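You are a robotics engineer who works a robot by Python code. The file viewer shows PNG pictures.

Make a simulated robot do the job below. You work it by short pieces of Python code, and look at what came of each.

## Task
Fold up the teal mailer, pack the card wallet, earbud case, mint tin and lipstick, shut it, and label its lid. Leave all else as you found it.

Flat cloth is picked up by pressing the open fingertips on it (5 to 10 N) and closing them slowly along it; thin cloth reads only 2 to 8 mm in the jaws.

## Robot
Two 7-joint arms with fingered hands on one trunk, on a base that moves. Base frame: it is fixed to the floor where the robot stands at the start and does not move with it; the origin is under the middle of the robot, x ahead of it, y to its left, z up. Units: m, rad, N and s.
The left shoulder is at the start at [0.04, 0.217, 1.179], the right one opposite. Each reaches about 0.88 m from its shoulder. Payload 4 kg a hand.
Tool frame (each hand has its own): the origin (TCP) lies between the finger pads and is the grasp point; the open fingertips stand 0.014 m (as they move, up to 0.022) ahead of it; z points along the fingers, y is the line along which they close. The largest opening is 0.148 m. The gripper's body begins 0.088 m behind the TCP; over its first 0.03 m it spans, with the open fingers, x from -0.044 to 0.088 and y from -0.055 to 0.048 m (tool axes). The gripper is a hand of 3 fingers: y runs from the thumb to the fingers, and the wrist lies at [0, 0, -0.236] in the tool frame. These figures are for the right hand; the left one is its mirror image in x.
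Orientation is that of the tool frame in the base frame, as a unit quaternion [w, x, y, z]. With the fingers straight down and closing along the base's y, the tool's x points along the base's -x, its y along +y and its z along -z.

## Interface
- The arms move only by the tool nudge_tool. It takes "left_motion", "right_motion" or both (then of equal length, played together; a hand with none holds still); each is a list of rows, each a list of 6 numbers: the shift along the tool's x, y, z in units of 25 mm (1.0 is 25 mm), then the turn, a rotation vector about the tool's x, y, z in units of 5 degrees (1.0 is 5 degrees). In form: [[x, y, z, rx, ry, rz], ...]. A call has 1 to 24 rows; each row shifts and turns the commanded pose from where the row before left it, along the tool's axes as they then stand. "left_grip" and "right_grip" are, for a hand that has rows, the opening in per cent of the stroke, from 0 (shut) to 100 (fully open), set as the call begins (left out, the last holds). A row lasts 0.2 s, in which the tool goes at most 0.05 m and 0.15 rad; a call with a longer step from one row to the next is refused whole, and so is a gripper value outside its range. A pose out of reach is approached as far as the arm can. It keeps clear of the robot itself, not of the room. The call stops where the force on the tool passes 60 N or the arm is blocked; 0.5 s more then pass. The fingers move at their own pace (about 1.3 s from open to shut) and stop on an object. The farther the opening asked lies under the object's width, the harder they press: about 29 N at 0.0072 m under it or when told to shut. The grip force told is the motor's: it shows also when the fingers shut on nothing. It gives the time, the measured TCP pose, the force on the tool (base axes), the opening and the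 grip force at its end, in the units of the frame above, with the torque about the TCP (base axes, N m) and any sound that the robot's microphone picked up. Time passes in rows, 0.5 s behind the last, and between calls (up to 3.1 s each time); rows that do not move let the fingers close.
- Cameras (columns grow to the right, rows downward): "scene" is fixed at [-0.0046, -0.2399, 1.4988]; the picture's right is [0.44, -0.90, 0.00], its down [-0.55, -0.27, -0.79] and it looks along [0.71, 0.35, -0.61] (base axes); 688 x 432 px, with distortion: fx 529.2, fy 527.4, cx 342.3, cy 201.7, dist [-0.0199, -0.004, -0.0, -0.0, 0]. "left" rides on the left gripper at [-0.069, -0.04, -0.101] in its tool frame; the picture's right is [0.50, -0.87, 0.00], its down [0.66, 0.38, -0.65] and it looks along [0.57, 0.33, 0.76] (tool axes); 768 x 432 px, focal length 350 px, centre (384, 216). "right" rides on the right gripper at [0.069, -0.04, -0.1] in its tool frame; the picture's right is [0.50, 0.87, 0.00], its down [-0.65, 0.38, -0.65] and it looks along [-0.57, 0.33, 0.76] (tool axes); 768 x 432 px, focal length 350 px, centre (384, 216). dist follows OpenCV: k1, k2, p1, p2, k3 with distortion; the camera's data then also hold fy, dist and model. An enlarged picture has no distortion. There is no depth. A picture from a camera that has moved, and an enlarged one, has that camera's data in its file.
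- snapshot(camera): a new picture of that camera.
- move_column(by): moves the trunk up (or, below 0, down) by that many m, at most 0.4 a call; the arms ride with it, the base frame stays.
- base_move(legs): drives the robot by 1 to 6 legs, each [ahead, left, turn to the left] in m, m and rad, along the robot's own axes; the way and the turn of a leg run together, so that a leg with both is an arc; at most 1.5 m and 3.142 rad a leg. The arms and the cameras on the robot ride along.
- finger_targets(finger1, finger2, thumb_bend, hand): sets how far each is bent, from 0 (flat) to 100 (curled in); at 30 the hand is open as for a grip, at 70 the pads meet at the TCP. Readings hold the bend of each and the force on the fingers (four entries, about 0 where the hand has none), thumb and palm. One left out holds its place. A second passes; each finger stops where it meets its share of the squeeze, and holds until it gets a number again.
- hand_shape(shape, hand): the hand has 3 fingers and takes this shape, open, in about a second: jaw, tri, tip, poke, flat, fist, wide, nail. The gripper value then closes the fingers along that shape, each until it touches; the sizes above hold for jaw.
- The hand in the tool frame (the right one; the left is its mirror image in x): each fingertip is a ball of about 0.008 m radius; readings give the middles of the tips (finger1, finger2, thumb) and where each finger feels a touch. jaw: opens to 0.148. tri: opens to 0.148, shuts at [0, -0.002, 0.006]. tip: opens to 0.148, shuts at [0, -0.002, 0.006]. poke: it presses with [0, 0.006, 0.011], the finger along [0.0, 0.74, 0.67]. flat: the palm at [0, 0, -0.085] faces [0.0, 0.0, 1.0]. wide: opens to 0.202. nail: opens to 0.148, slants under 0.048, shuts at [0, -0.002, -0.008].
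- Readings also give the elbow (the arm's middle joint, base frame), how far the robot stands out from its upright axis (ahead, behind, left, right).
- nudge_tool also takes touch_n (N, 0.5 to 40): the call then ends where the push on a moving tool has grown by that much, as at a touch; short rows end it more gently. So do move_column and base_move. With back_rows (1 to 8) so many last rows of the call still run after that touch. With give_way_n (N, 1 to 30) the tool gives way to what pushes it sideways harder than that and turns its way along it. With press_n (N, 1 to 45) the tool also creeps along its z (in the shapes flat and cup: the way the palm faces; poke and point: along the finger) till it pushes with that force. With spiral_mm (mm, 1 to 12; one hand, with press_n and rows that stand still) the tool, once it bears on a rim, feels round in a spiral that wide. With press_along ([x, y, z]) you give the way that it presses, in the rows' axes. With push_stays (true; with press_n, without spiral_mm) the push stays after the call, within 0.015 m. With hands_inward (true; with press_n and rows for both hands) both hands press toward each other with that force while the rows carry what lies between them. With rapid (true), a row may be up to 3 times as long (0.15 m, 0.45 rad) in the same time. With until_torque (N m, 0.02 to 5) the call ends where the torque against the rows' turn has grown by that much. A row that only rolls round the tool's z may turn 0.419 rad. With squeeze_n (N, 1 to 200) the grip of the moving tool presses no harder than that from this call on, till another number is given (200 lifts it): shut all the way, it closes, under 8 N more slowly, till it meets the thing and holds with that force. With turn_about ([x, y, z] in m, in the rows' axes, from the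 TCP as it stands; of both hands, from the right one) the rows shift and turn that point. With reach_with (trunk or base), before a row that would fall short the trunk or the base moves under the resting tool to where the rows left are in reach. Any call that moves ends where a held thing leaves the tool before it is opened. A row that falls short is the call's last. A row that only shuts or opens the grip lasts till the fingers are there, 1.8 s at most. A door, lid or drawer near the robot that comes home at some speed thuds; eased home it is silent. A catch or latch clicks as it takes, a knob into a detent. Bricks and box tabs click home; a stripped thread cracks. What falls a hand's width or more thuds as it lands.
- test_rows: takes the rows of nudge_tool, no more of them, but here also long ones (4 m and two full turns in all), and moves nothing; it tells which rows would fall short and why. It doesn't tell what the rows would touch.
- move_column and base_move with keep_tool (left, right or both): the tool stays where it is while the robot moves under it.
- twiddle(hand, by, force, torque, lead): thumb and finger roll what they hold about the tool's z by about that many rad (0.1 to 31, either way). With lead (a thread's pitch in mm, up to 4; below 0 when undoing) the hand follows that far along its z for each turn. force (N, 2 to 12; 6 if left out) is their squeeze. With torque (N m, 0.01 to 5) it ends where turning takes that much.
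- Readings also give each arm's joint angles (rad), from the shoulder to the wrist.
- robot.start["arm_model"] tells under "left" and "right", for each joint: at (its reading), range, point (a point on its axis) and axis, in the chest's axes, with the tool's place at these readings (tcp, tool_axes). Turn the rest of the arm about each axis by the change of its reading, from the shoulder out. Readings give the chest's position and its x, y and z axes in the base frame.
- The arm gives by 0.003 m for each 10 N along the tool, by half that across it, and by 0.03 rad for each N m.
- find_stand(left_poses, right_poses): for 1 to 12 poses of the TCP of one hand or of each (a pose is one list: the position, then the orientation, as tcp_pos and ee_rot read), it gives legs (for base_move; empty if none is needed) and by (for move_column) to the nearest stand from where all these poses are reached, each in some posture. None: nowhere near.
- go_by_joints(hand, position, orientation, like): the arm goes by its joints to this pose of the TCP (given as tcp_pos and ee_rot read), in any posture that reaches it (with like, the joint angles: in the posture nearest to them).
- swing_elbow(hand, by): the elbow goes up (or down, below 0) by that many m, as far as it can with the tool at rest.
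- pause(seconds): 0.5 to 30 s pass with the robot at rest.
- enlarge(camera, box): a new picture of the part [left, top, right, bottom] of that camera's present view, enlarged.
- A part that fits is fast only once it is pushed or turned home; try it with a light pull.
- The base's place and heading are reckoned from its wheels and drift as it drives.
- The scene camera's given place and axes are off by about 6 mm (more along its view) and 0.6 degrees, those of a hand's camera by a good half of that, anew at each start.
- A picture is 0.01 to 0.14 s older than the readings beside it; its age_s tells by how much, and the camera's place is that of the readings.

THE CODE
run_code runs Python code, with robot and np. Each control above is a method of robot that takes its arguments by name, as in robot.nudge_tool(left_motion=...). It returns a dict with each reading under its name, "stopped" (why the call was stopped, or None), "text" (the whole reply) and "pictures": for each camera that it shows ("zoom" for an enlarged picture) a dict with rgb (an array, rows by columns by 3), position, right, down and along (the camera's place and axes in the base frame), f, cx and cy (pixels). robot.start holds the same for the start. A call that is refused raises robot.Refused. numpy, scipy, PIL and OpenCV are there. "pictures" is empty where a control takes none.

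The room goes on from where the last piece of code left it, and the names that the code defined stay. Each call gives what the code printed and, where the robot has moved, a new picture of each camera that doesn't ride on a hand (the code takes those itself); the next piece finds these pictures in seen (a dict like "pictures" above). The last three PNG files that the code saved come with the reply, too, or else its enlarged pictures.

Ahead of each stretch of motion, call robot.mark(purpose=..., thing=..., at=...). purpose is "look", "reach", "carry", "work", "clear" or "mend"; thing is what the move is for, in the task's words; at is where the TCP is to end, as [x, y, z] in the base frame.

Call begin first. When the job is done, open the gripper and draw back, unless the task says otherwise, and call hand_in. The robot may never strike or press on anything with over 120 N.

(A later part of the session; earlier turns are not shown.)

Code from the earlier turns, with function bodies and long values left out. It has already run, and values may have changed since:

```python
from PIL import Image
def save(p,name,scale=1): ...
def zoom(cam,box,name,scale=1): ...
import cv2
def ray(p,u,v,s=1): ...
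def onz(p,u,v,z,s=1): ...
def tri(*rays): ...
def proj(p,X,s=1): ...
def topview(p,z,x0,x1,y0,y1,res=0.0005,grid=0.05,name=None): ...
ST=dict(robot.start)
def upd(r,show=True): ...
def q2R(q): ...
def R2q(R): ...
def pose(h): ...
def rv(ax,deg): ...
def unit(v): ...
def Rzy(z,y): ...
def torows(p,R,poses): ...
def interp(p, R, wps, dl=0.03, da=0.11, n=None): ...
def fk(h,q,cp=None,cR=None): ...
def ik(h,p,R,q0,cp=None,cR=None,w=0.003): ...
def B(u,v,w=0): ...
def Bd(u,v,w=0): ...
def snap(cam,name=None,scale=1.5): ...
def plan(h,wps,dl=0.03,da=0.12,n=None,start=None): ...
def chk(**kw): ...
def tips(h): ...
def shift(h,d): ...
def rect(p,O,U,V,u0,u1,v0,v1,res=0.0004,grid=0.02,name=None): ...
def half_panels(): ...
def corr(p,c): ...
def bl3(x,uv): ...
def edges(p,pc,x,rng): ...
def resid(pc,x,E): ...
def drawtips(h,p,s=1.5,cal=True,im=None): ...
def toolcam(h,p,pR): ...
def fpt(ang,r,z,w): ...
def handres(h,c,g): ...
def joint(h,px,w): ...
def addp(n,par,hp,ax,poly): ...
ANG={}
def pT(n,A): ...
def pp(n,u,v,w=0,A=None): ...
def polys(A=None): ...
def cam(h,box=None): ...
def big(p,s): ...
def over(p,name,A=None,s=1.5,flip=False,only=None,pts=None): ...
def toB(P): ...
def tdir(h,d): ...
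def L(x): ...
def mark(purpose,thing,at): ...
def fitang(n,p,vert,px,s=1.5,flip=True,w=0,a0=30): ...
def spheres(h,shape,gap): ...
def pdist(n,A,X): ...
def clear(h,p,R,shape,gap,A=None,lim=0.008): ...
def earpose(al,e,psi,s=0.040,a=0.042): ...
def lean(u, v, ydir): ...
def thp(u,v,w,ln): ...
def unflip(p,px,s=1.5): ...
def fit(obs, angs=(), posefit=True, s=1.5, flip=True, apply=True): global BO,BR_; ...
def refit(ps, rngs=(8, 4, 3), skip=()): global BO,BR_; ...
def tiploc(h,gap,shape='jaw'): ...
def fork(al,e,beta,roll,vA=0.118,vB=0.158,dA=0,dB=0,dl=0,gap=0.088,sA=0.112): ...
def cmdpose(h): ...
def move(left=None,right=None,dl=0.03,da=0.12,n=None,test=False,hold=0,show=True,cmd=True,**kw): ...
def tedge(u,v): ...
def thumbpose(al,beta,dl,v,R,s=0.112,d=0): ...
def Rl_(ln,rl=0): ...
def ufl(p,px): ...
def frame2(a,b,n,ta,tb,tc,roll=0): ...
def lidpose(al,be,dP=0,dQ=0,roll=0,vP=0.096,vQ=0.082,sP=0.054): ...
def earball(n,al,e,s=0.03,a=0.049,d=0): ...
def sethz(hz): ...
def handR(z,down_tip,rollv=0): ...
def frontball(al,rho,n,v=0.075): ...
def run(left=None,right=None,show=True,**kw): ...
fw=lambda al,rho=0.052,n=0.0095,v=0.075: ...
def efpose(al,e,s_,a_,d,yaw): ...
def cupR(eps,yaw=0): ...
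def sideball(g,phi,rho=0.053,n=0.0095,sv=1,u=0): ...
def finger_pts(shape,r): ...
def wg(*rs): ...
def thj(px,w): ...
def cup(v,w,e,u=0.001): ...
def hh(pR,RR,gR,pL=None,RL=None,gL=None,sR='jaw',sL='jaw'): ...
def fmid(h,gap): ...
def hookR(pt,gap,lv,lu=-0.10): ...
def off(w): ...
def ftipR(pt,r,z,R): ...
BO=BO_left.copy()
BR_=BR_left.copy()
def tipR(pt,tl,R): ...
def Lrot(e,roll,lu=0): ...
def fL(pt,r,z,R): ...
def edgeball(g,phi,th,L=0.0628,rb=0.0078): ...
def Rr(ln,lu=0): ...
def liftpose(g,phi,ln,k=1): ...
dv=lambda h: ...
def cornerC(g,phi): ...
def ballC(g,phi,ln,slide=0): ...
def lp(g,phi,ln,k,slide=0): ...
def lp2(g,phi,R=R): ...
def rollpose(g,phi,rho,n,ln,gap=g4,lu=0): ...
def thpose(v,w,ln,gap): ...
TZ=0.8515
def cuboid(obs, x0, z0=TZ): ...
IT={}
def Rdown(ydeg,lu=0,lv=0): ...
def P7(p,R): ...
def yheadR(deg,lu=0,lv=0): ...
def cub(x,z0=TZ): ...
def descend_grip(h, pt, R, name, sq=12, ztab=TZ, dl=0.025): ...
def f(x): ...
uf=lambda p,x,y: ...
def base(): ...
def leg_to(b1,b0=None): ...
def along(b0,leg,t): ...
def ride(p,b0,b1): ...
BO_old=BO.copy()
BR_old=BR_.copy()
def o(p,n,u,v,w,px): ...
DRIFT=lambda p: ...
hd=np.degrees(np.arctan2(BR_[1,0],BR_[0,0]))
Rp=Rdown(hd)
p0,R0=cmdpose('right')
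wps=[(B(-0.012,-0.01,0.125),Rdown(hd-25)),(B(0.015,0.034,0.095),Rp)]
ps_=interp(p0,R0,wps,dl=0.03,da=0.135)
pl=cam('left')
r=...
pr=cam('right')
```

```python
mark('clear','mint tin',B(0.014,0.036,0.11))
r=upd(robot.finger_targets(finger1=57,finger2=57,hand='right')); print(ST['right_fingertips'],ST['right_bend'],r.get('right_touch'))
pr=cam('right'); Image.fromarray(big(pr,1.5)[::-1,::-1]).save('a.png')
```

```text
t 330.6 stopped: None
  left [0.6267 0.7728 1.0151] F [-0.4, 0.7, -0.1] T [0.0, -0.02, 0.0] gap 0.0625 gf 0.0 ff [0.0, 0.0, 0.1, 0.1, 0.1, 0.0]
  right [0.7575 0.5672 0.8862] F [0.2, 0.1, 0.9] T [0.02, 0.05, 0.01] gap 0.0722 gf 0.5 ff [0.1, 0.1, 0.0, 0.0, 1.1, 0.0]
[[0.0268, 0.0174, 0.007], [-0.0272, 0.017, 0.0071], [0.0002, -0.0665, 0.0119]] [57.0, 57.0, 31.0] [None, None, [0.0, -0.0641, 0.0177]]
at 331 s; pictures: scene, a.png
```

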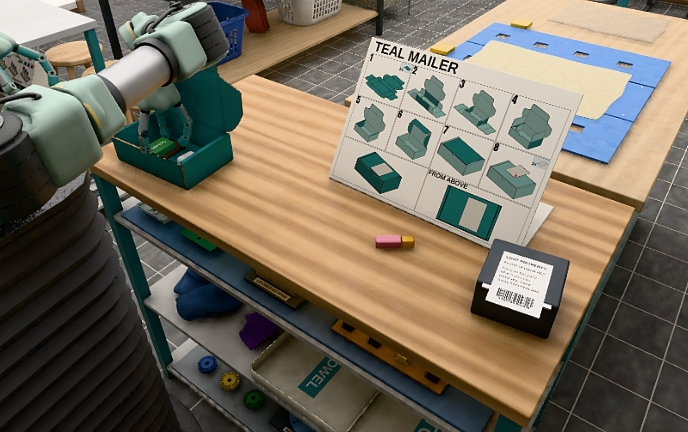

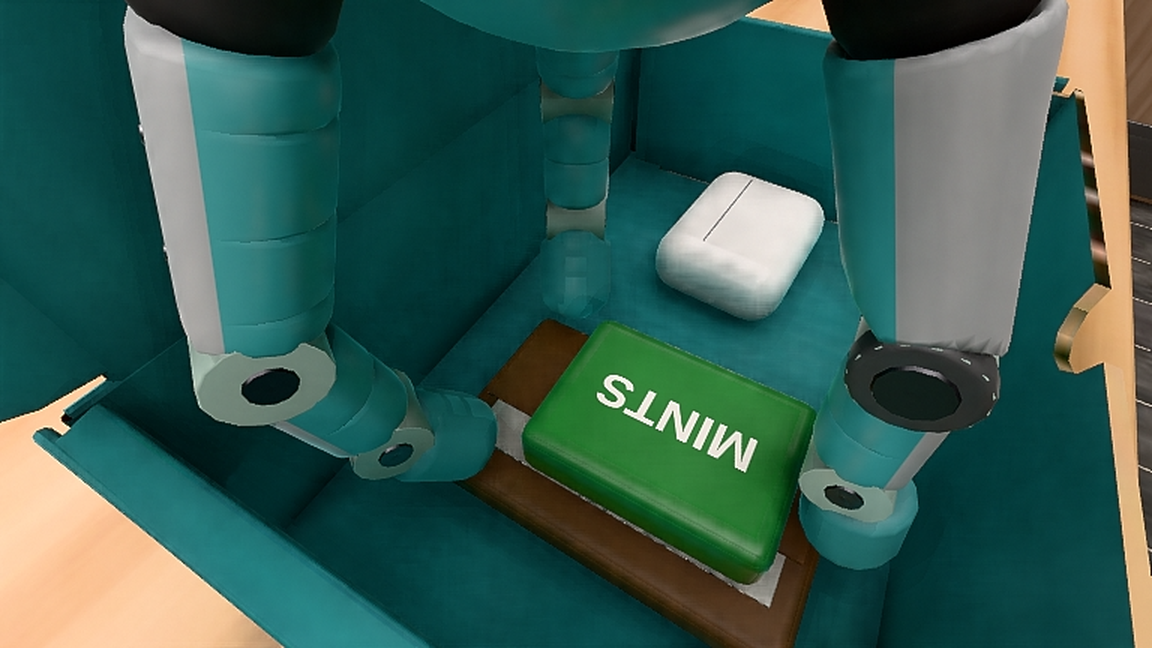

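```python
for nm,px,z in [('ear near-back',(655,255),0.866),('ear near-front',(757,319),0.860),('ear top near-back',(668,228),0.8755),('ear top near-front',(775,262),0.8755),('ear far-back',(728,170),0.8745),('ear far-front',(826,205),0.8745),('tin right-back',(604,319),0.8776),('tin right-front',(818,406),0.8776),('tin left-back',(521,432),0.8776),('tin left-front',(767,563),0.8776),('wallet right-back',(541,318),0.8647),('floor right-back',(634,156),0.8545)]:
    u=uf(pr,*px); print(nm,toB(onz(pr,u[0],u[1],z,1.5)))
LP=DRIFT([0.6703,-0.0028,TZ]); print(LP)
Rl=Rdown(204); pl_h=LP+Rl[:,1]*0.008+[0,0,0.07]
p0,R0=cmdpose('right')
wps=[(B(0.014,0.036,0.095),R0),(B(-0.025,-0.05,0.125),Rdown(hd-25)),(B(-0.05,-0.2,0.125),Rdown(hd-70)),(pl_h+[0,0.12,0.04],Rdown(225)),(pl_h,Rl)]
ps_=interp(p0,R0,wps,dl=0.042,da=0.145); print(len(ps_))
for p,R in ps_:
    c=clear('right',p,R,'jaw',[0.046,0.046,0.116],lim=0.008)
    if c: print(toB(p),c)
chk(right_motion=torows(p0,R0,ps_))
```

```text
ear near-back [ 0.0221 -0.0308  0.0115]
ear near-front [-0.018  -0.0255  0.0055]
ear top near-back [ 0.0205 -0.0354  0.021 ]
ear top near-front [-0.0161 -0.0369  0.021 ]
ear far-back [ 0.0149 -0.0815  0.02  ]
ear far-front [-0.0235 -0.0779  0.02  ]
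tin right-back [0.0192 0.0142 0.0231]
tin right-front [-0.0406  0.0128  0.0231]
tin left-back [0.0195 0.0562 0.0231]
tin left-front [-0.0404  0.0559  0.0231]
wallet right-back [0.0415 0.0135 0.0102]
floor right-back [ 0.0637 -0.1024  0.    ]
[ 0.6766 -0.0139  0.8515]
20
TEST: every row is in reach
right fingertips at the last pose, as now bent (base frame): [[0.668, -0.049, 0.912], [0.646, 0.0, 0.912], [0.733, 0.009, 0.907]]
at 331 s; pictures: scene
```

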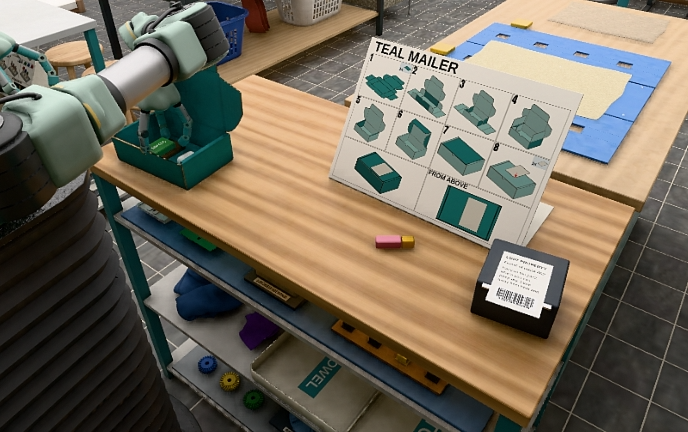

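```python
p0,R0=cmdpose('right')
mark('clear','mint tin',B(0.014,0.036,0.095))
r=run(right=[(p0+[0,0,0.012],R0),(p0+[0,0,0.036],R0),(B(0.014,0.036,0.095),R0)],show=False); print(r['stopped'])
assert not r['stopped']
mark('reach','lipstick',LP+Rl[:,1]*0.008+[0,0,0.0145])
p0,R0=cmdpose('right')
ps_=interp(p0,R0,wps[1:],dl=0.042,da=0.145); print(len(ps_))
r=run(right=ps_,right_grip=42); print(ST['right_fingertips'],ST['right_joint angles'])
pr=cam('right'); im=big(pr,1.5)
lipx=IT['lip'].copy(); lipx[:2]=LP[:2]; lipx[2]=23.9
for u in proj(pr,cub(lipx),1.5): cv2.drawMarker(im,(int(u[0]),int(u[1])),(255,255,0),cv2.MARKER_CROSS,10,1)
Image.fromarray(im[::-1,::-1]).save('a.png')
pl=cam('left'); over(pl,'b.png',flip=True)
```

```text
None
19
t 337.0 stopped: None
  left [0.6282 0.7711 1.015 ] F [0.0, -0.3, -0.2] T [-0.01, -0.01, -0.03] gap 0.0625 gf 0.1 ff [0.1, 0.0, 0.0, 0.0, 0.0, 0.1]
  right [ 0.6708 -0.0164  0.9196] F [0.8, 0.2, -1.4] T [-0.01, 0.03, 0.05] gap 0.0621 gf 0.0 ff [0.0, 0.0, 0.0, 0.1, 0.0, 0.0]
  | right joints allow a turn about the tool's z of: [3.84, -2.094]
[[0.0338, 0.0196, 0.0059], [-0.0338, 0.0183, 0.0064], [0.0, -0.0383, 0.0062]] [1.766, 1.18, -1.936, 1.403, -1.967, 1.674, -0.822]
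at 337 s; pictures: scene, a.png, b.png
```

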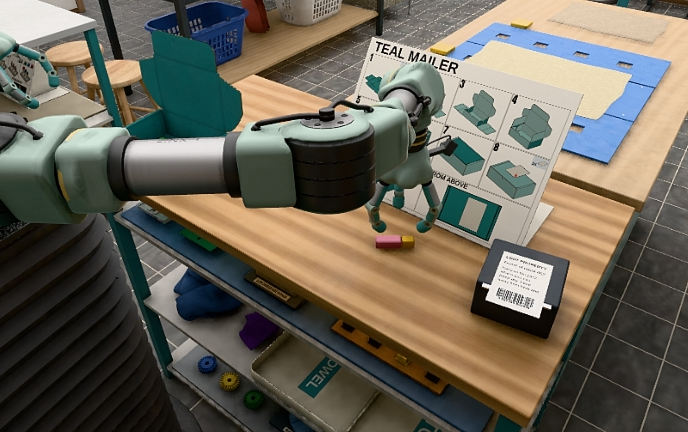

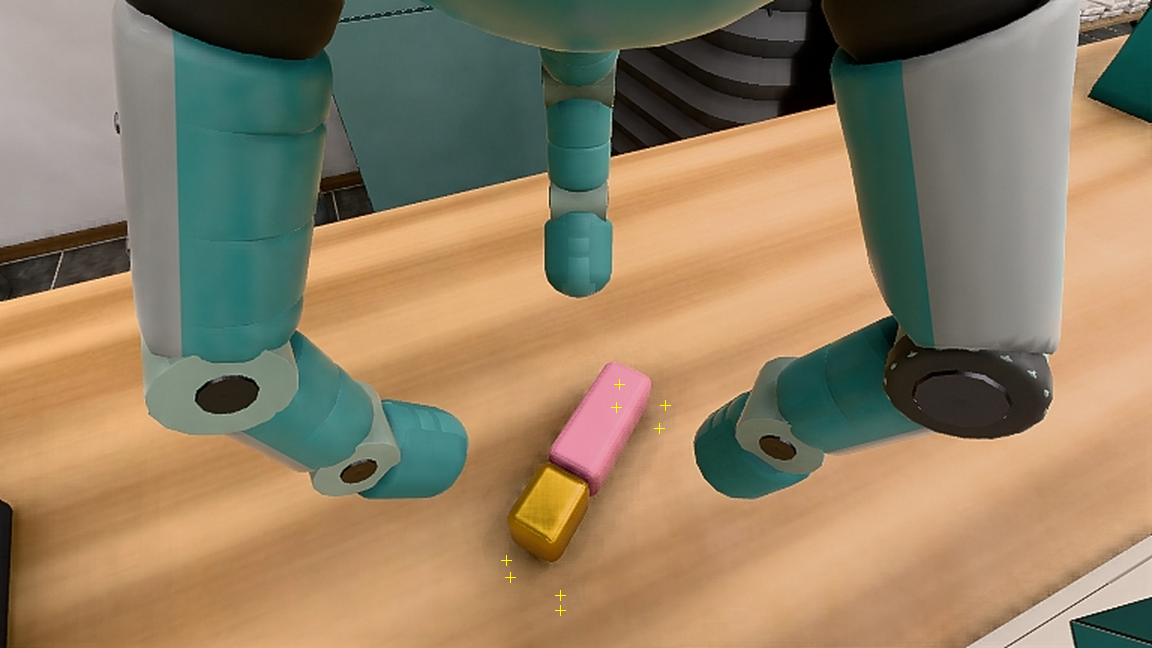

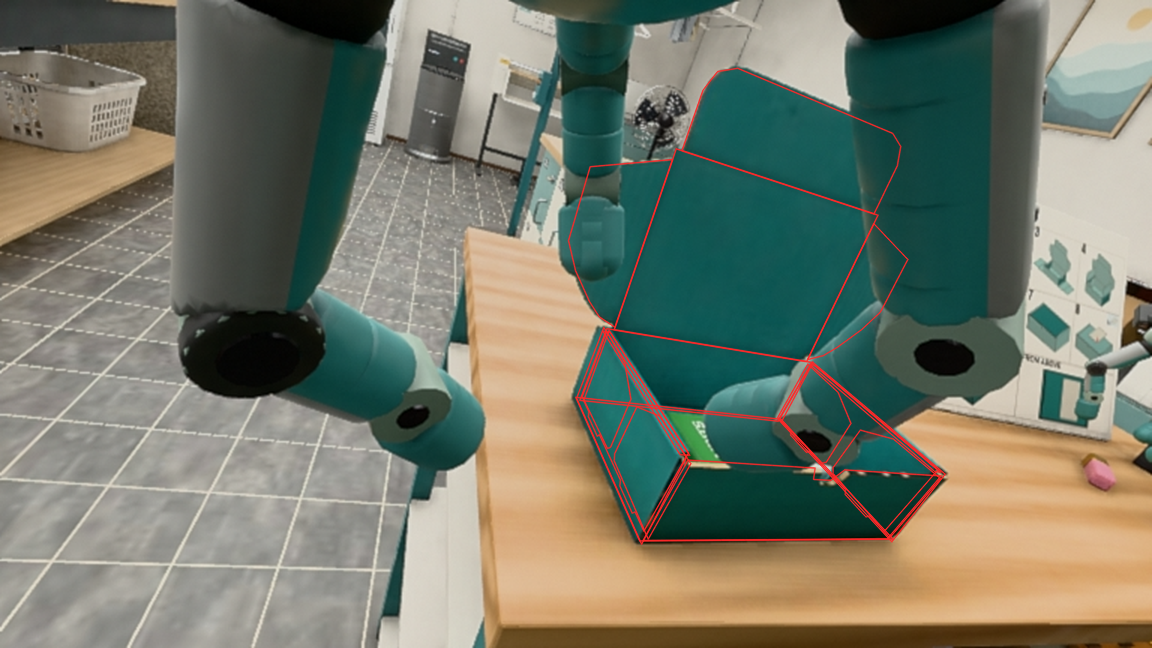

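```python
c=np.array([onz(pr,*unflip(pr,px,1.5),TZ+0.0165,1.5) for px in[(609,359),(652,373),(554,546),(508,519)]])
a=(c[0]+c[1])/2; b=(c[2]+c[3])/2; LP=(a+b)/2; hl=np.degrees(np.arctan2(*(a-b)[[1,0]])); print(c,LP,hl,np.linalg.norm(a-b),np.linalg.norm(c[0]-c[1]),np.linalg.norm(c[2]-c[3]))
assert abs(hl-114)<10
Rl=Rdown(hl+90); pt=LP+Rl[:,1]*0.0075
mark('reach','lipstick',[pt[0],pt[1],TZ+0.0145])
r=move(right=[(np.array([pt[0],pt[1],TZ+0.045]),Rl),(np.array([pt[0],pt[1],TZ+0.021]),Rl)],dl=0.016,show=False); assert not r['stopped']
r=move(right=[(np.array([pt[0],pt[1],TZ+0.010]),Rl)],dl=0.004,touch_n=2.5)
print(pose('right')[0]-[0,0,TZ])
pr=cam('right'); Image.fromarray(big(pr,1.5)[::-1,::-1]).save('a.png')
```

```text
[[ 0.6441  0.0183  0.868 ]
 [ 0.6582  0.0271  0.868 ]
 [ 0.6879 -0.0364  0.868 ]
 [ 0.6735 -0.0432  0.868 ]] [ 0.6659 -0.0086  0.868 ] 115.28951065585689 0.06908286025724296 0.016677563637602526 0.015909669622393898
t 339.7 stopped: stopped in row 3 (right hand): the force on the tool changed by as much as was asked; the commanded pose now lies on the row's line, as far along as the tool got
  left [0.6285 0.7709 1.0148] F [0.4, 0.3, 0.3] T [-0.03, -0.02, -0.02] gap 0.0625 gf 0.0 ff [0.0, 0.1, 0.0, 0.0, 0.1, 0.1]
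  right [ 0.6587 -0.0109  0.8654] F [0.8, -0.2, 1.0] T [0.0, -0.01, -0.02] gap 0.0628 gf 0.1 ff [0.3, 0.0, 0.0, 0.1, 0.0, 0.0]
  | right joints allow a turn about the tool's z of: [3.84, -2.269]
  | stopped in row 3 (right hand): the force on the tool changed by as much as was asked; the commanded pose now lies on the row's line, as far along as the tool got
[ 0.6587 -0.0109  0.0139]
at 340 s; pictures: scene, a.png
```

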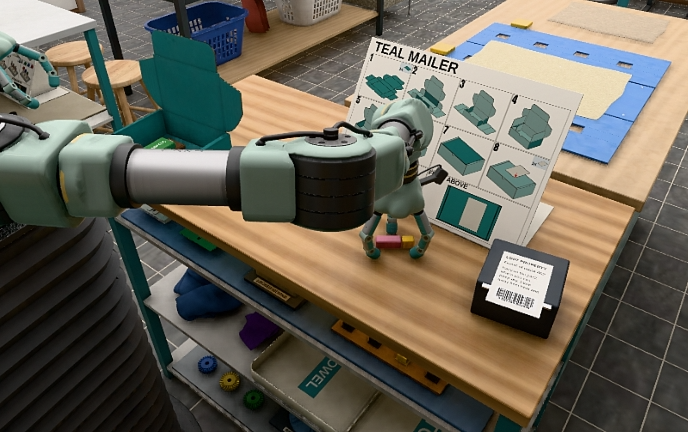

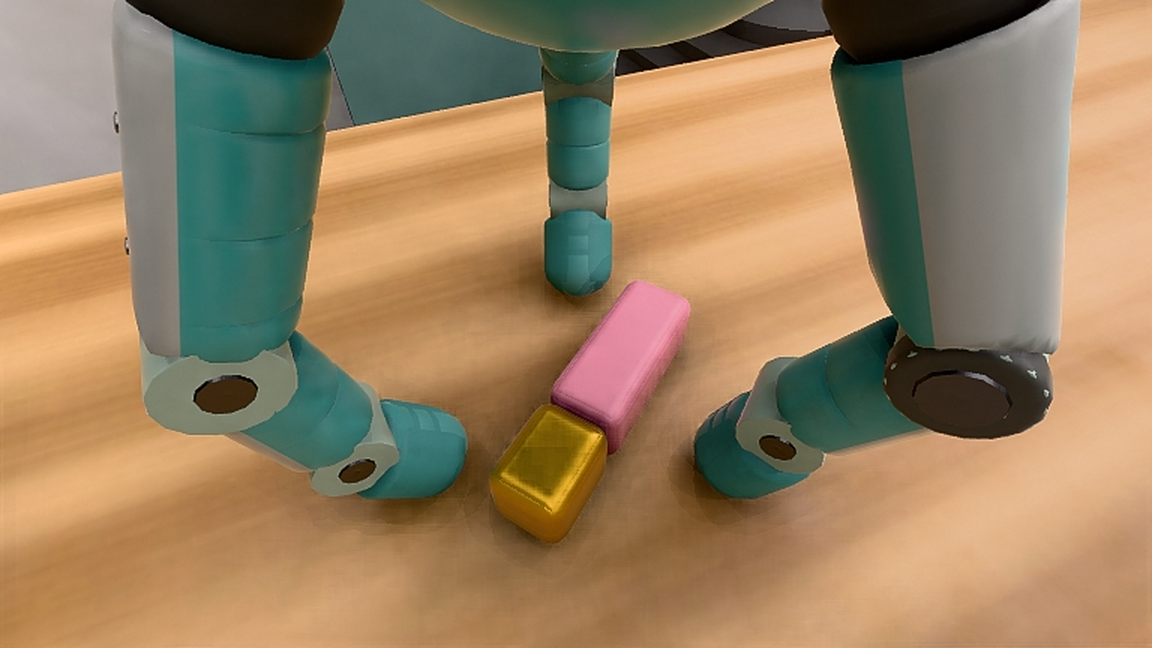

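```python
p0,R0=cmdpose('right'); p1=p0+[0,0,0.0008]
r=run(right=[(p1,R0)]*10,right_grip=0,squeeze_n=8); print(ST['right_fingertips'],r.get('right_touch'))
pr=cam('right'); Image.fromarray(big(pr,1.5)[::-1,::-1]).save('a.png')
```

```text
t 343.0 stopped: None
  left [0.6282 0.7711 1.015 ] F [0.1, 0.4, 0.0] T [-0.04, 0.01, 0.01] gap 0.0625 gf 0.1 ff [0.0, 0.0, 0.0, 0.0, 0.0, 0.0]
  right [ 0.6594 -0.0114  0.864 ] F [0.9, 0.5, -0.6] T [0.01, 0.0, -0.01] gap 0.0233 gf 8.2 ff [3.5, 4.2, 0.0, 0.0, 7.6, 0.0]
  | right joints allow a turn about the tool's z of: [3.84, -2.269]
[[0.0086, 0.0083, 0.0027], [-0.0078, 0.0075, 0.0037], [0.0001, -0.0217, 0.0068]] [[0.0095, 0.0018, 0.0035], [-0.0072, 0.0014, 0.004], [-0.0002, -0.0167, 0.0052]]
at 343 s; pictures: scene, a.png
```

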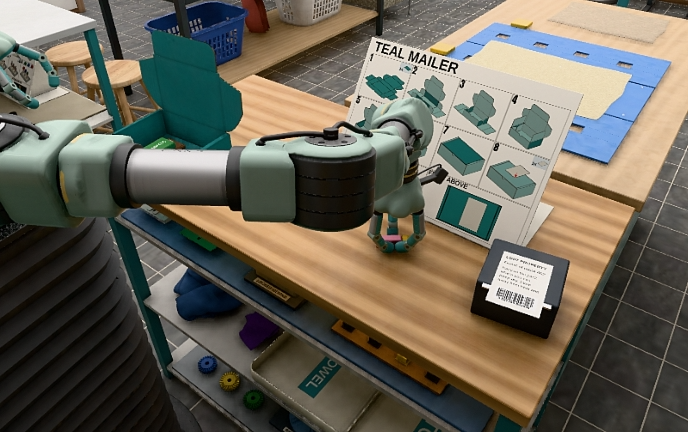

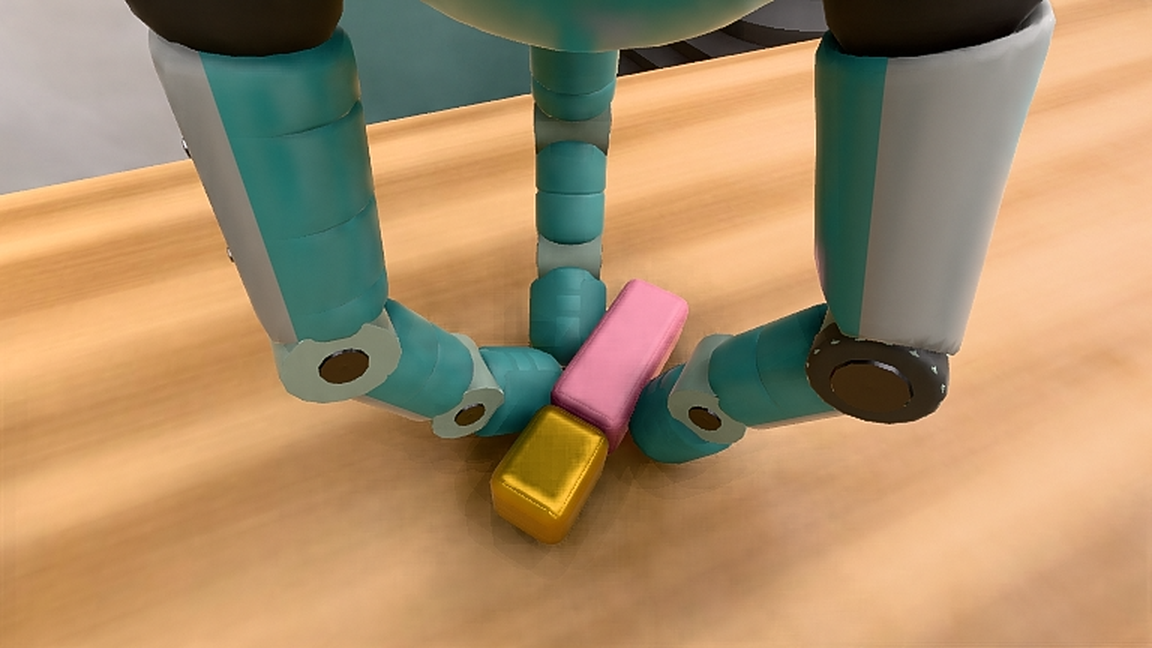

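```python
Rq=Rdown(hd+180); p0,R0=cmdpose('right')
wps=[(p0+[0,0.004,0.04],R0),(p0+[0.0,0.08,0.095],Rdown(197)),(B(-0.03,-0.16,0.115),Rq),(B(-0.02,-0.01,0.11),Rq),(B(-0.018,0.032,0.085),Rq),(B(-0.018,0.032,0.048),Rq)]
ps_=interp(p0,R0,wps,dl=0.036,da=0.12); print(len(ps_))
for p,R in ps_:
    c=clear('right',p,R,'jaw',0.025,lim=0.01)
    if c: print(toB(p),c)
chk(right_motion=torows(p0,R0,ps_))
mark('carry','lipstick',B(-0.018,0.032,0.036))
r=run(right=ps_)
pr=cam('right'); over(pr,'a.png',flip=True)
```

```text
19
TEST: every row is in reach
right fingertips at the last pose, as now bent (base frame): [[0.715, 0.56, 0.899], [0.717, 0.577, 0.898], [0.746, 0.565, 0.896]]
t 348.1 stopped: None
  left [0.6276 0.7716 1.0154] F [0.1, 0.6, 0.7] T [0.01, -0.01, -0.01] gap 0.0625 gf 0.0 ff [0.0, 0.0, 0.1, 0.1, 0.0, 0.0]
  right [0.7245 0.5679 0.9009] F [0.0, -0.2, -0.6] T [-0.05, -0.01, 0.0] gap 0.0233 gf 8.0 ff [3.4, 4.4, 0.0, 0.0, 7.8, 0.0]
  | right joints allow a turn about the tool's z of: [2.443, -4.014]
at 348 s; pictures: scene, a.png
```

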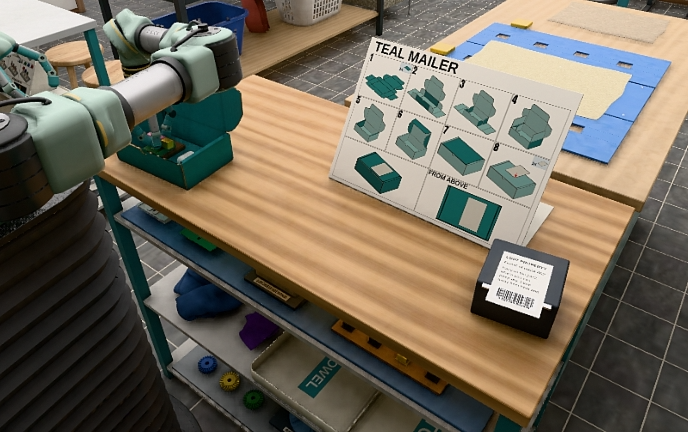

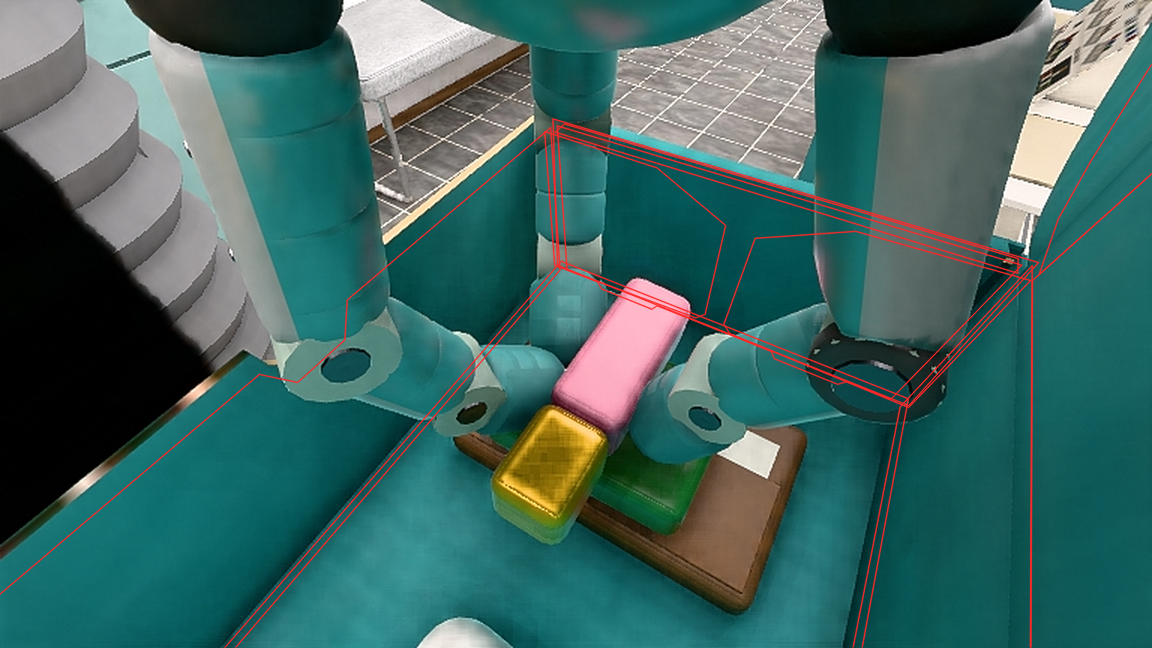

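```python
r=move(right=[(B(-0.018,0.032,0.032),Rq)],dl=0.003,touch_n=1.5); print(toB(pose('right')[0]),r.get('right_touch'))
def Epos(beta): b=np.radians(beta); return np.array([0.069-0.135*np.cos(b),0.0644+0.135*np.sin(b)])
def Tpos(beta,tau,a): g=np.radians(beta-tau); return Epos(beta)+a*np.array([-np.cos(g),np.sin(g)])
def Rpit(t): t=np.radians(t); return Rzy(Bd(np.sin(t),0,-np.cos(t)),Bd(-np.cos(t),0,-np.sin(t)))
PIN=np.array([0,-0.0035,0.005])
def tuckpose(tau,beta=93.5,a=0.044,v=-0.01,back=0.0,sq=0.0):
    T=Tpos(beta,tau,a); ch=unit(np.array([0.069,0.0644])-T); T=T+ch*sq
    R=Rpit(24+(95-24)*tau/130); return (B(T[0],v,T[1])-R@PIN-R[:,2]*back,R)
p0,R0=cmdpose('right')
pre=tuckpose(0,back=0.03)
wpsT=[(p0+[0,0,0.03],R0),(B(-0.018,0.015,0.15),Rpit(6)),(B(0.02,-0.005,0.265),Rpit(20)),pre]
ps_=[(p0,R0)]*2+interp(p0,R0,wpsT,dl=0.035); print(len(ps_),toB(pre[0]))
for p,R in ps_+[tuckpose(0,back=b) for b in(0.02,0.01,0)]:
    c=clear('right',p,R,'jaw',0.044,lim=0.008)
    if c: print(toB(p),c)
for tau in [0,30,60,90,110,130]:
    p,R=tuckpose(tau); print(tau,toB(p),clear('right',p,R,'jaw',0.003,A={'tuck':tau},lim=0.012))
chk(right_motion=torows(p0,R0,[wpsT[0],wpsT[1],wpsT[2],pre]+[tuckpose(t) for t in range(0,131,10)]))
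pr=cam('right'); over(pr,'a.png',flip=True)
```

```text
t 349.4 stopped: stopped in row 4 (right hand): the force on the tool changed by as much as was asked; the commanded pose now lies on the row's line, as far along as the tool got
  left [0.628  0.7718 1.0152] F [-0.2, 0.1, 0.3] T [0.0, 0.0, -0.01] gap 0.0625 gf 0.1 ff [0.1, 0.0, 0.1, 0.1, 0.0, 0.1]
  right [0.7238 0.5675 0.8979] F [0.3, -0.6, 0.7] T [0.03, -0.01, 0.02] gap 0.0233 gf 8.3 ff [3.6, 5.0, 0.0, 0.0, 8.5, 0.0]
  | right joints allow a turn about the tool's z of: [2.443, -4.014]
  | stopped in row 4 (right hand): the force on the tool changed by as much as was asked; the commanded pose now lies on the row's line, as far along as the tool got
[-0.018   0.0314  0.0434] [[0.0079, 0.0023, 0.0026], [-0.0066, 0.0024, 0.0038], [0.0006, -0.0173, 0.0047]]
10 [ 0.0625 -0.01    0.2736]
[ 0.0706 -0.01    0.2553] ['tuck/th.tip0 6']
0 [ 0.0747 -0.01    0.2462] ['tuck/th.tip -8']
30 [ 0.0517 -0.01    0.2401] ['tuck/th.tip0 -8']
60 [ 0.0345 -0.01    0.2232] ['tuck/th.tip0 -7']
90 [ 0.0275 -0.01    0.1999] ['tuck/th.tip0 -5']
110 [ 0.0297 -0.01    0.1837] ['tuck/th.tip0 -3']
130 [ 0.0372 -0.01    0.1691] ['tuck/f1.tip -5']
TEST: right hand would fall short: row 15, 16, 17, 18 (row 15: the arm would meet the robot's body; short by 0.009 m and 0.105 rad; another posture of the arm reaches the last pose; with reach_with the robot looks for a place from which the rows are in reach)
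right fingertips at the last pose, as now bent (base frame): [[0.776, 0.51, 1.014], [0.778, 0.524, 1.014], [0.777, 0.517, 1.045]]
at 349 s; pictures: scene, a.png
```

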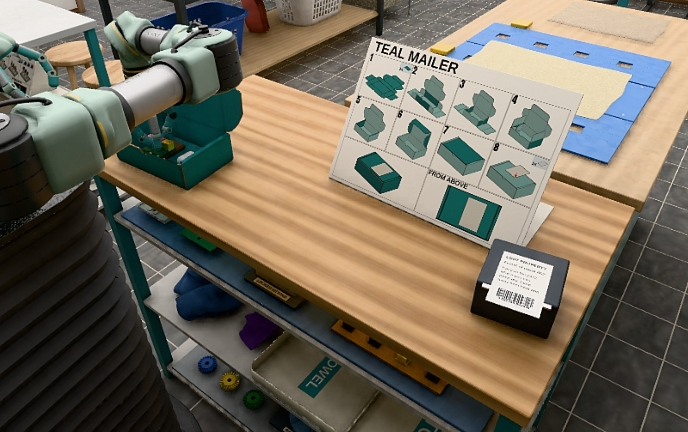

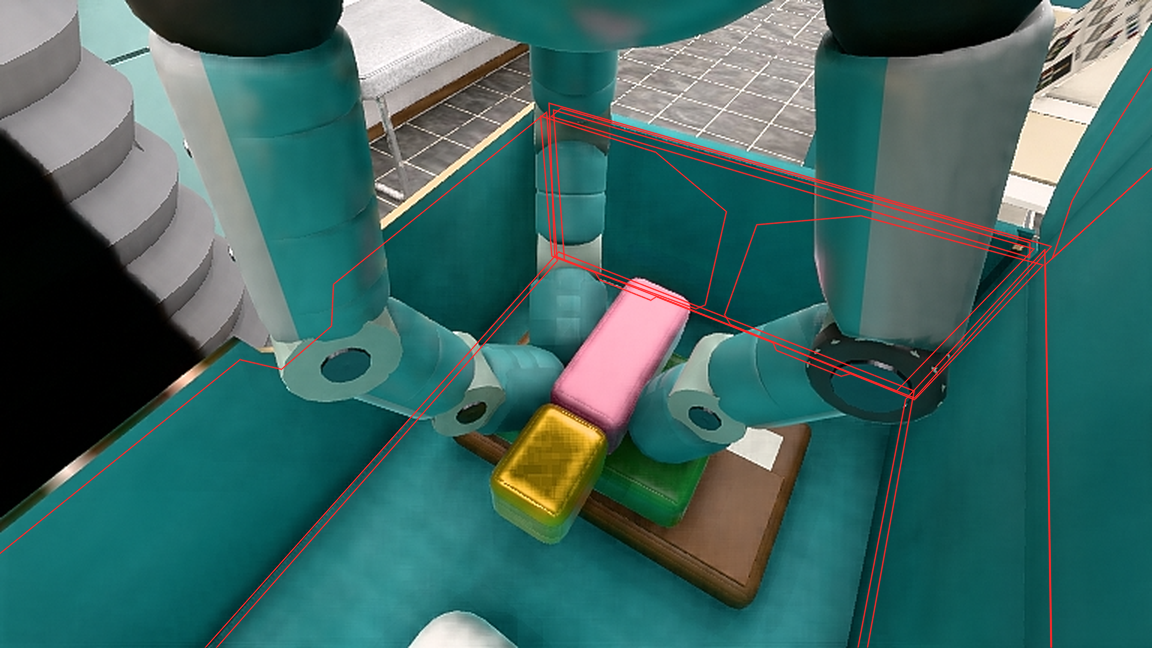

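```python
for zz in [0.0231,0.026,0.029]:
    print(zz,[toB(onz(pr,*unflip(pr,px,1.5),0.8545+zz,1.5))[:2] for px in [(682,508),(600,470),(706,457)]])
print([toB(onz(pr,*unflip(pr,px,1.5),0.8647,1.5))[:2] for px in [(753,592),(812,427)]])
z=cam('left',[200,90,380,190]); Image.fromarray(big(z,1.3)[::-1,::-1]).save('a.png')
z=robot.enlarge(camera='scene',box=[130,120,210,175])['pictures']['zoom']; save(z,'b.png',1.4)
z=cam('right',[220,20,480,200]); Image.fromarray(big(z,1.3)[::-1,::-1]).save('c.png')
print(cmdpose('right')[0]-pose('right')[0])
```

```text
0.0231 [array([0.0177, 0.0212]), array([-0.0037,  0.0199]), array([0.018 , 0.0365])]
0.026 [array([0.0178, 0.0199]), array([-0.0032,  0.0187]), array([0.018 , 0.0348])]
0.029 [array([0.0178, 0.0186]), array([-0.0026,  0.0174]), array([0.0181, 0.0331])]
[array([0.0399, 0.0164]), array([0.0414, 0.0684])]
[0.0003 0.0006 0.0006]
at 349 s; pictures: scene, a.png, b.png, c.png
```

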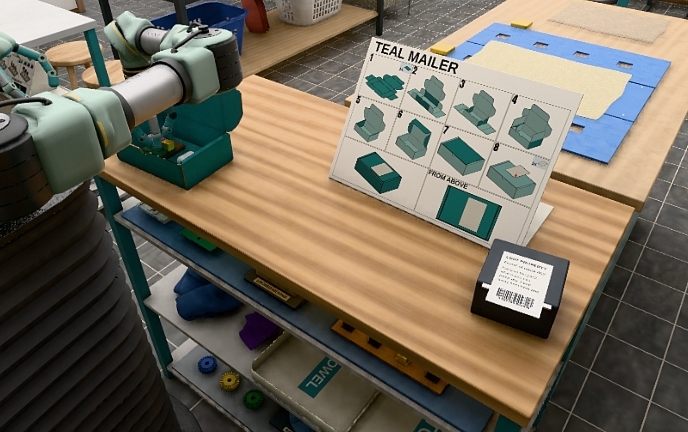

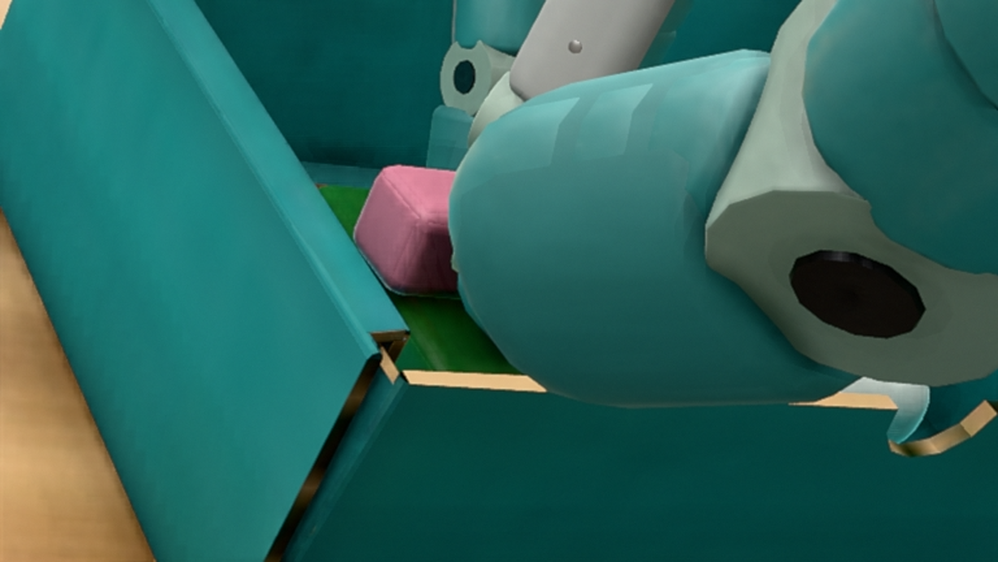

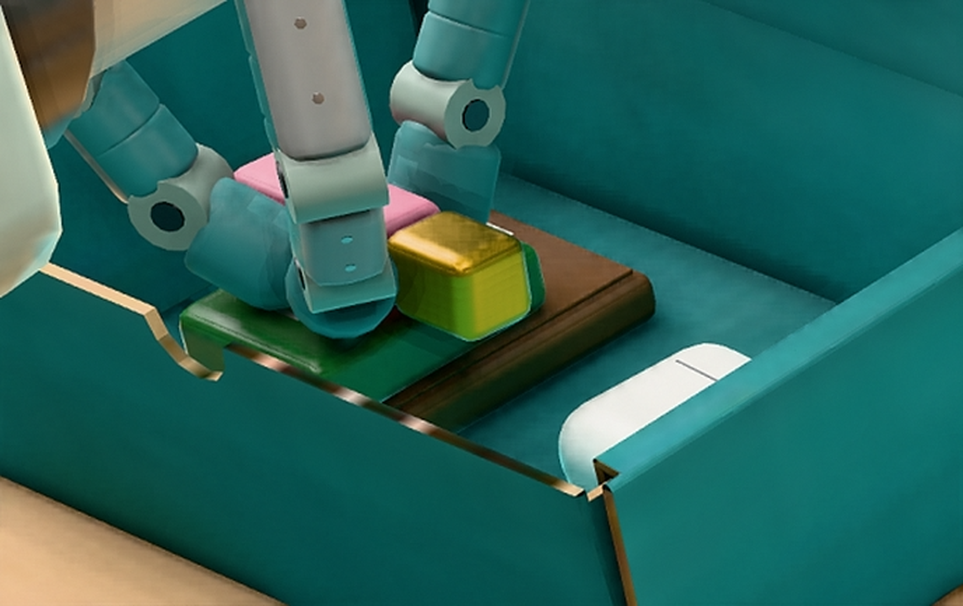

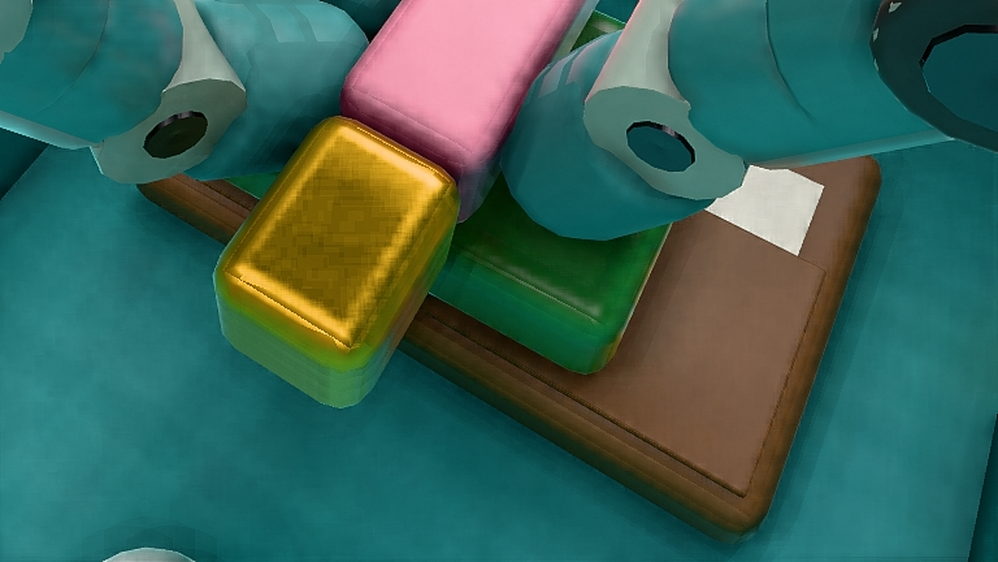

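```python
r=move(right=[(B(-0.018,0.032,0.033),Rq)],dl=0.002,touch_n=2.5); print(toB(pose('right')[0]),r.get('right_touch'))
def tuckpose(tau,beta=93.5,a=0.044,v=-0.02,back=0.0,sq=0.0,yaw=0,tend=95):
    T=Tpos(beta,tau,a); ch=unit(np.array([0.069,0.0644])-T); T=T+ch*sq
    R=Rpit(24+(tend-24)*tau/130); R=R@rv([0,1,0],yaw)
    return (B(T[0],v,T[1])-R@PIN-R[:,2]*back,R)
p0,R0=cmdpose('right')
for yaw in [-15,-25,-35]:
    pre=tuckpose(0,back=0.03,yaw=yaw); e=tuckpose(130,yaw=yaw); print(yaw,toB(e[0]-0.236*e[1][:,2]))
    chk(right_motion=torows(p0,R0,[wpsT[0],wpsT[1],wpsT[2],pre]+[tuckpose(t,yaw=yaw) for t in range(0,131,10)]))
```

```text
t 350.5 stopped: stopped in row 3 (right hand): the force on the tool changed by as much as was asked; the commanded pose now lies on the row's line, as far along as the tool got
  left [0.6279 0.7715 1.0153] F [-0.3, -0.1, 0.0] T [-0.02, 0.01, -0.01] gap 0.0625 gf 0.0 ff [0.1, 0.0, 0.0, 0.0, 0.1, 0.1]
  right [0.7233 0.5688 0.8967] F [-0.4, -0.3, 0.7] T [0.01, 0.0, -0.05] gap 0.0233 gf 8.2 ff [3.6, 5.1, 0.1, 0.0, 8.3, 0.0]
  | right joints allow a turn about the tool's z of: [2.443, -4.014]
  | stopped in row 3 (right hand): the force on the tool changed by as much as was asked; the commanded pose now lies on the row's line, as far along as the tool got
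[-0.0187  0.0326  0.0422] [[0.008, 0.0021, 0.0034], [-0.007, 0.002, 0.004], [0.0003, -0.0174, 0.0052]]
-15 [-0.1897 -0.0824  0.1492]
TEST: right hand would fall short: row 12, 13, 14, 15, 16, 17, 18 (row 12: joint 5 at its end (1 is at the shoulder); short by 0.006 m and 0.07 rad; another posture of the arm reaches the last pose; with reach_with the robot looks for a place from which the rows are in reach)
right fingertips at the last pose, as now bent (base frame): [[0.776, 0.499, 1.015], [0.775, 0.514, 1.015], [0.776, 0.508, 1.045]]
-25 [-0.1754 -0.1219  0.1505]
TEST: right hand would fall short: row 11, 12, 13, 14, 15, 16, 17, 18 (row 11: joint 5 at its end (1 is at the shoulder); short by 0.004 m and 0.052 rad; another posture of the arm reaches the last pose; with reach_with the robot looks for a place from which the rows are in reach)
right fingertips at the last pose, as now bent (base frame): [[0.777, 0.499, 1.015], [0.773, 0.513, 1.015], [0.775, 0.508, 1.045]]
-35 [-0.1545 -0.1582  0.1523]
TEST: right hand would fall short: row 11, 12, 13, 14, 15, 16, 17, 18 (row 11: joint 5 at its end (1 is at the shoulder); short by 0.004 m and 0.035 rad; another posture of the arm reaches the last pose; with reach_with the robot looks for a place from which the rows are in reach)
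right fingertips at the last pose, as now bent (base frame): [[0.779, 0.499, 1.015], [0.772, 0.513, 1.015], [0.776, 0.508, 1.045]]
at 351 s; pictures: scene
```

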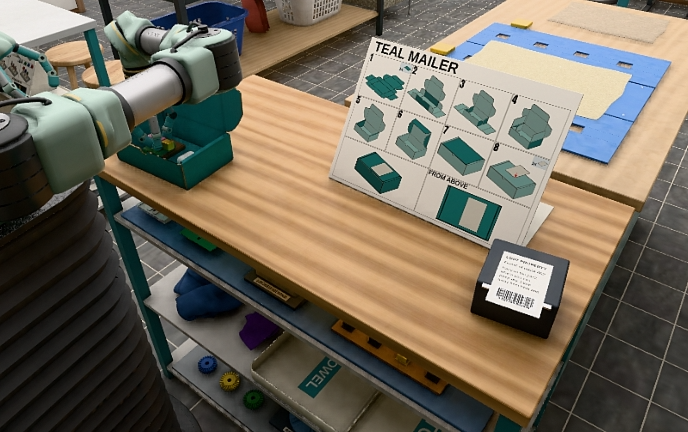

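```python
def AB(beta,phi=0,tau=0,phiR=None): return {'lid':180-ANG['back']-beta,'dL':phi,'dR':phi if phiR is None else phiR,'tuck':tau}
def flappose(h,beta,phi,yaw,pitch,s=0.096,d=0.043,back=0.0,pre=0.0,roll=0):
    # yaw: hand axis from the v axis toward +u ; pitch: below the horizontal ; thumb inside
    m=1 if h=='left' else -1
    P=pp('dL' if m>0 else 'dR',0.1349+s,m*(0.0971+d),-0.0015,AB(beta,phi))
    H=pp('lid',0.1349,m*0.0971,-0.0015,AB(beta)); c=H-P; c-=Bd(0,1,0)*(c@Bd(0,1,0)); P=P+unit(c)*pre
    y_,p_=np.radians([yaw,pitch])
    z=Bd(np.sin(y_)*np.cos(p_),-m*np.cos(y_)*np.cos(p_),-np.sin(p_))
    Rf,_=pT('dL' if m>0 else 'dR',{**ANG,**AB(beta,phi)}); n=-Rf[:,2]     # outer normal of the flap
    R=Rzy(z,n-z*(n@z))@rv([0,0,1],roll)
    return (P-R@PIN-R[:,2]*back,R)
def flapseq(h,pitch0=22,pitch1=10,ymax=60):
    S=[flappose(h,95,0,20,pitch0,back=0.04),flappose(h,95,0,20,pitch0)]
    for phi in (20,40,70,95): S.append(flappose(h,95,phi,min(20+phi,ymax),pitch0))
    for b in (80,65,52,42): S.append(flappose(h,b,93,ymax,pitch0+(pitch1-pitch0)*(95-b)/53))
    return S
st=[(95,0),(95,0),(95,20),(95,40),(95,70),(95,95),(80,93),(65,93),(52,93),(42,93)]
SL,SR=flapseq('left'),flapseq('right')
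for (b,phi),(p,R),(q,Q) in zip(st,SR,SL):
    print(b,phi,toB(p),'W',toB(p-0.236*R[:,2]),[c for c in clear('right',p,R,'jaw',0.003,A=AB(b,phi,55),lim=0.012) if not c.startswith('dR')],hh(p,R,0.003,q,Q,0.003))
print('left'); chk(left_motion=torows(*cmdpose('left'),SL))
p0,R0=cmdpose('right')
for yaw,tend,tm in [(0,72,110),(-10,66,110)]:
    TK=[wpsT[0],wpsT[1],wpsT[2],tuckpose(0,95,back=0.03,yaw=yaw)]+[tuckpose(t,95,yaw=yaw,tend=24+(tend-24)*130/tm) for t in (0,40,80,tm)]
    TK.append((TK[-1][0]-0.05*TK[-1][1][:,2],TK[-1][1]))
    print('right',yaw); chk(right_motion=torows(p0,R0,TK+SR))
```

```text
95 0 [ 0.0675 -0.1804  0.1771] W [-0.0073 -0.3861  0.2655] [] L.th.tip0/R.th.tip0 328
95 0 [ 0.0802 -0.1456  0.1621] W [ 0.0054 -0.3512  0.2505] [] L.th.tip0/R.th.tip0 258
95 20 [ 0.0636 -0.1432  0.1634] W [-0.0771 -0.3109  0.2518] [] L.th.tip0/R.th.tip0 249
95 40 [ 0.0488 -0.1353  0.1645] W [-0.1407 -0.2447  0.253 ] [] L.th.prox0/R.th.prox0 215
95 70 [ 0.0359 -0.1172  0.1651] W [-0.1536 -0.2266  0.2535] [] L.th.prox0/R.th.prox0 176
95 95 [ 0.0332 -0.0988  0.1648] W [-0.1563 -0.2082  0.2533] [] L.th.prox0/R.th.prox0 139
80 93 [ 0.0086 -0.1003  0.1524] W [-0.1851 -0.2121  0.2277] [] L.th.prox0/R.th.prox0 143
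65 93 [-0.012  -0.1003  0.1339] W [-0.2092 -0.2142  0.1958] [] L.th.prox0/R.th.prox0 145
52 93 [-0.0254 -0.1003  0.1141] W [-0.2251 -0.2156  0.1642] [] L.th.prox0/R.th.prox0 145
42 93 [-0.0326 -0.1003  0.0971] W [-0.2338 -0.2166  0.138 ] ['oR/f2.mid0 7', 'sR/f2.tip 7', 'iR/f2.tip 11'] L.th.prox0/R.th.prox0 146
left
TEST: every row is in reach
left fingertips at the last pose, as now bent (base frame): [[0.744, 0.651, 0.981], [0.729, 0.65, 0.915], [0.702, 0.604, 0.957]]
right 0
TEST: right hand would fall short: row 9, 10, 11, 12, 13, 14, 15, 16, 17, 18, 19 (row 9: the arm would meet the robot's body; short by 0.036 m and 0.017 rad; another posture of the arm reaches the last pose; with reach_with the robot looks for a place from which the rows are in reach)
right fingertips at the last pose, as now bent (base frame): [[0.698, 0.432, 0.957], [0.694, 0.433, 0.942], [0.688, 0.462, 0.953]]
right -10
TEST: right hand would fall short: row 8, 9, 10, 11, 12, 13, 14, 15, 16, 17, 18, 19 (row 8: joint 3, 5 at its end (1 is at the shoulder); short by 0.011 m and 0.087 rad; another posture of the arm reaches the last pose; with reach_with the robot looks for a place from which the rows are in reach)
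right fingertips at the last pose, as now bent (base frame): [[0.698, 0.432, 0.957], [0.694, 0.433, 0.942], [0.688, 0.462, 0.953]]
at 351 s; pictures: scene
```

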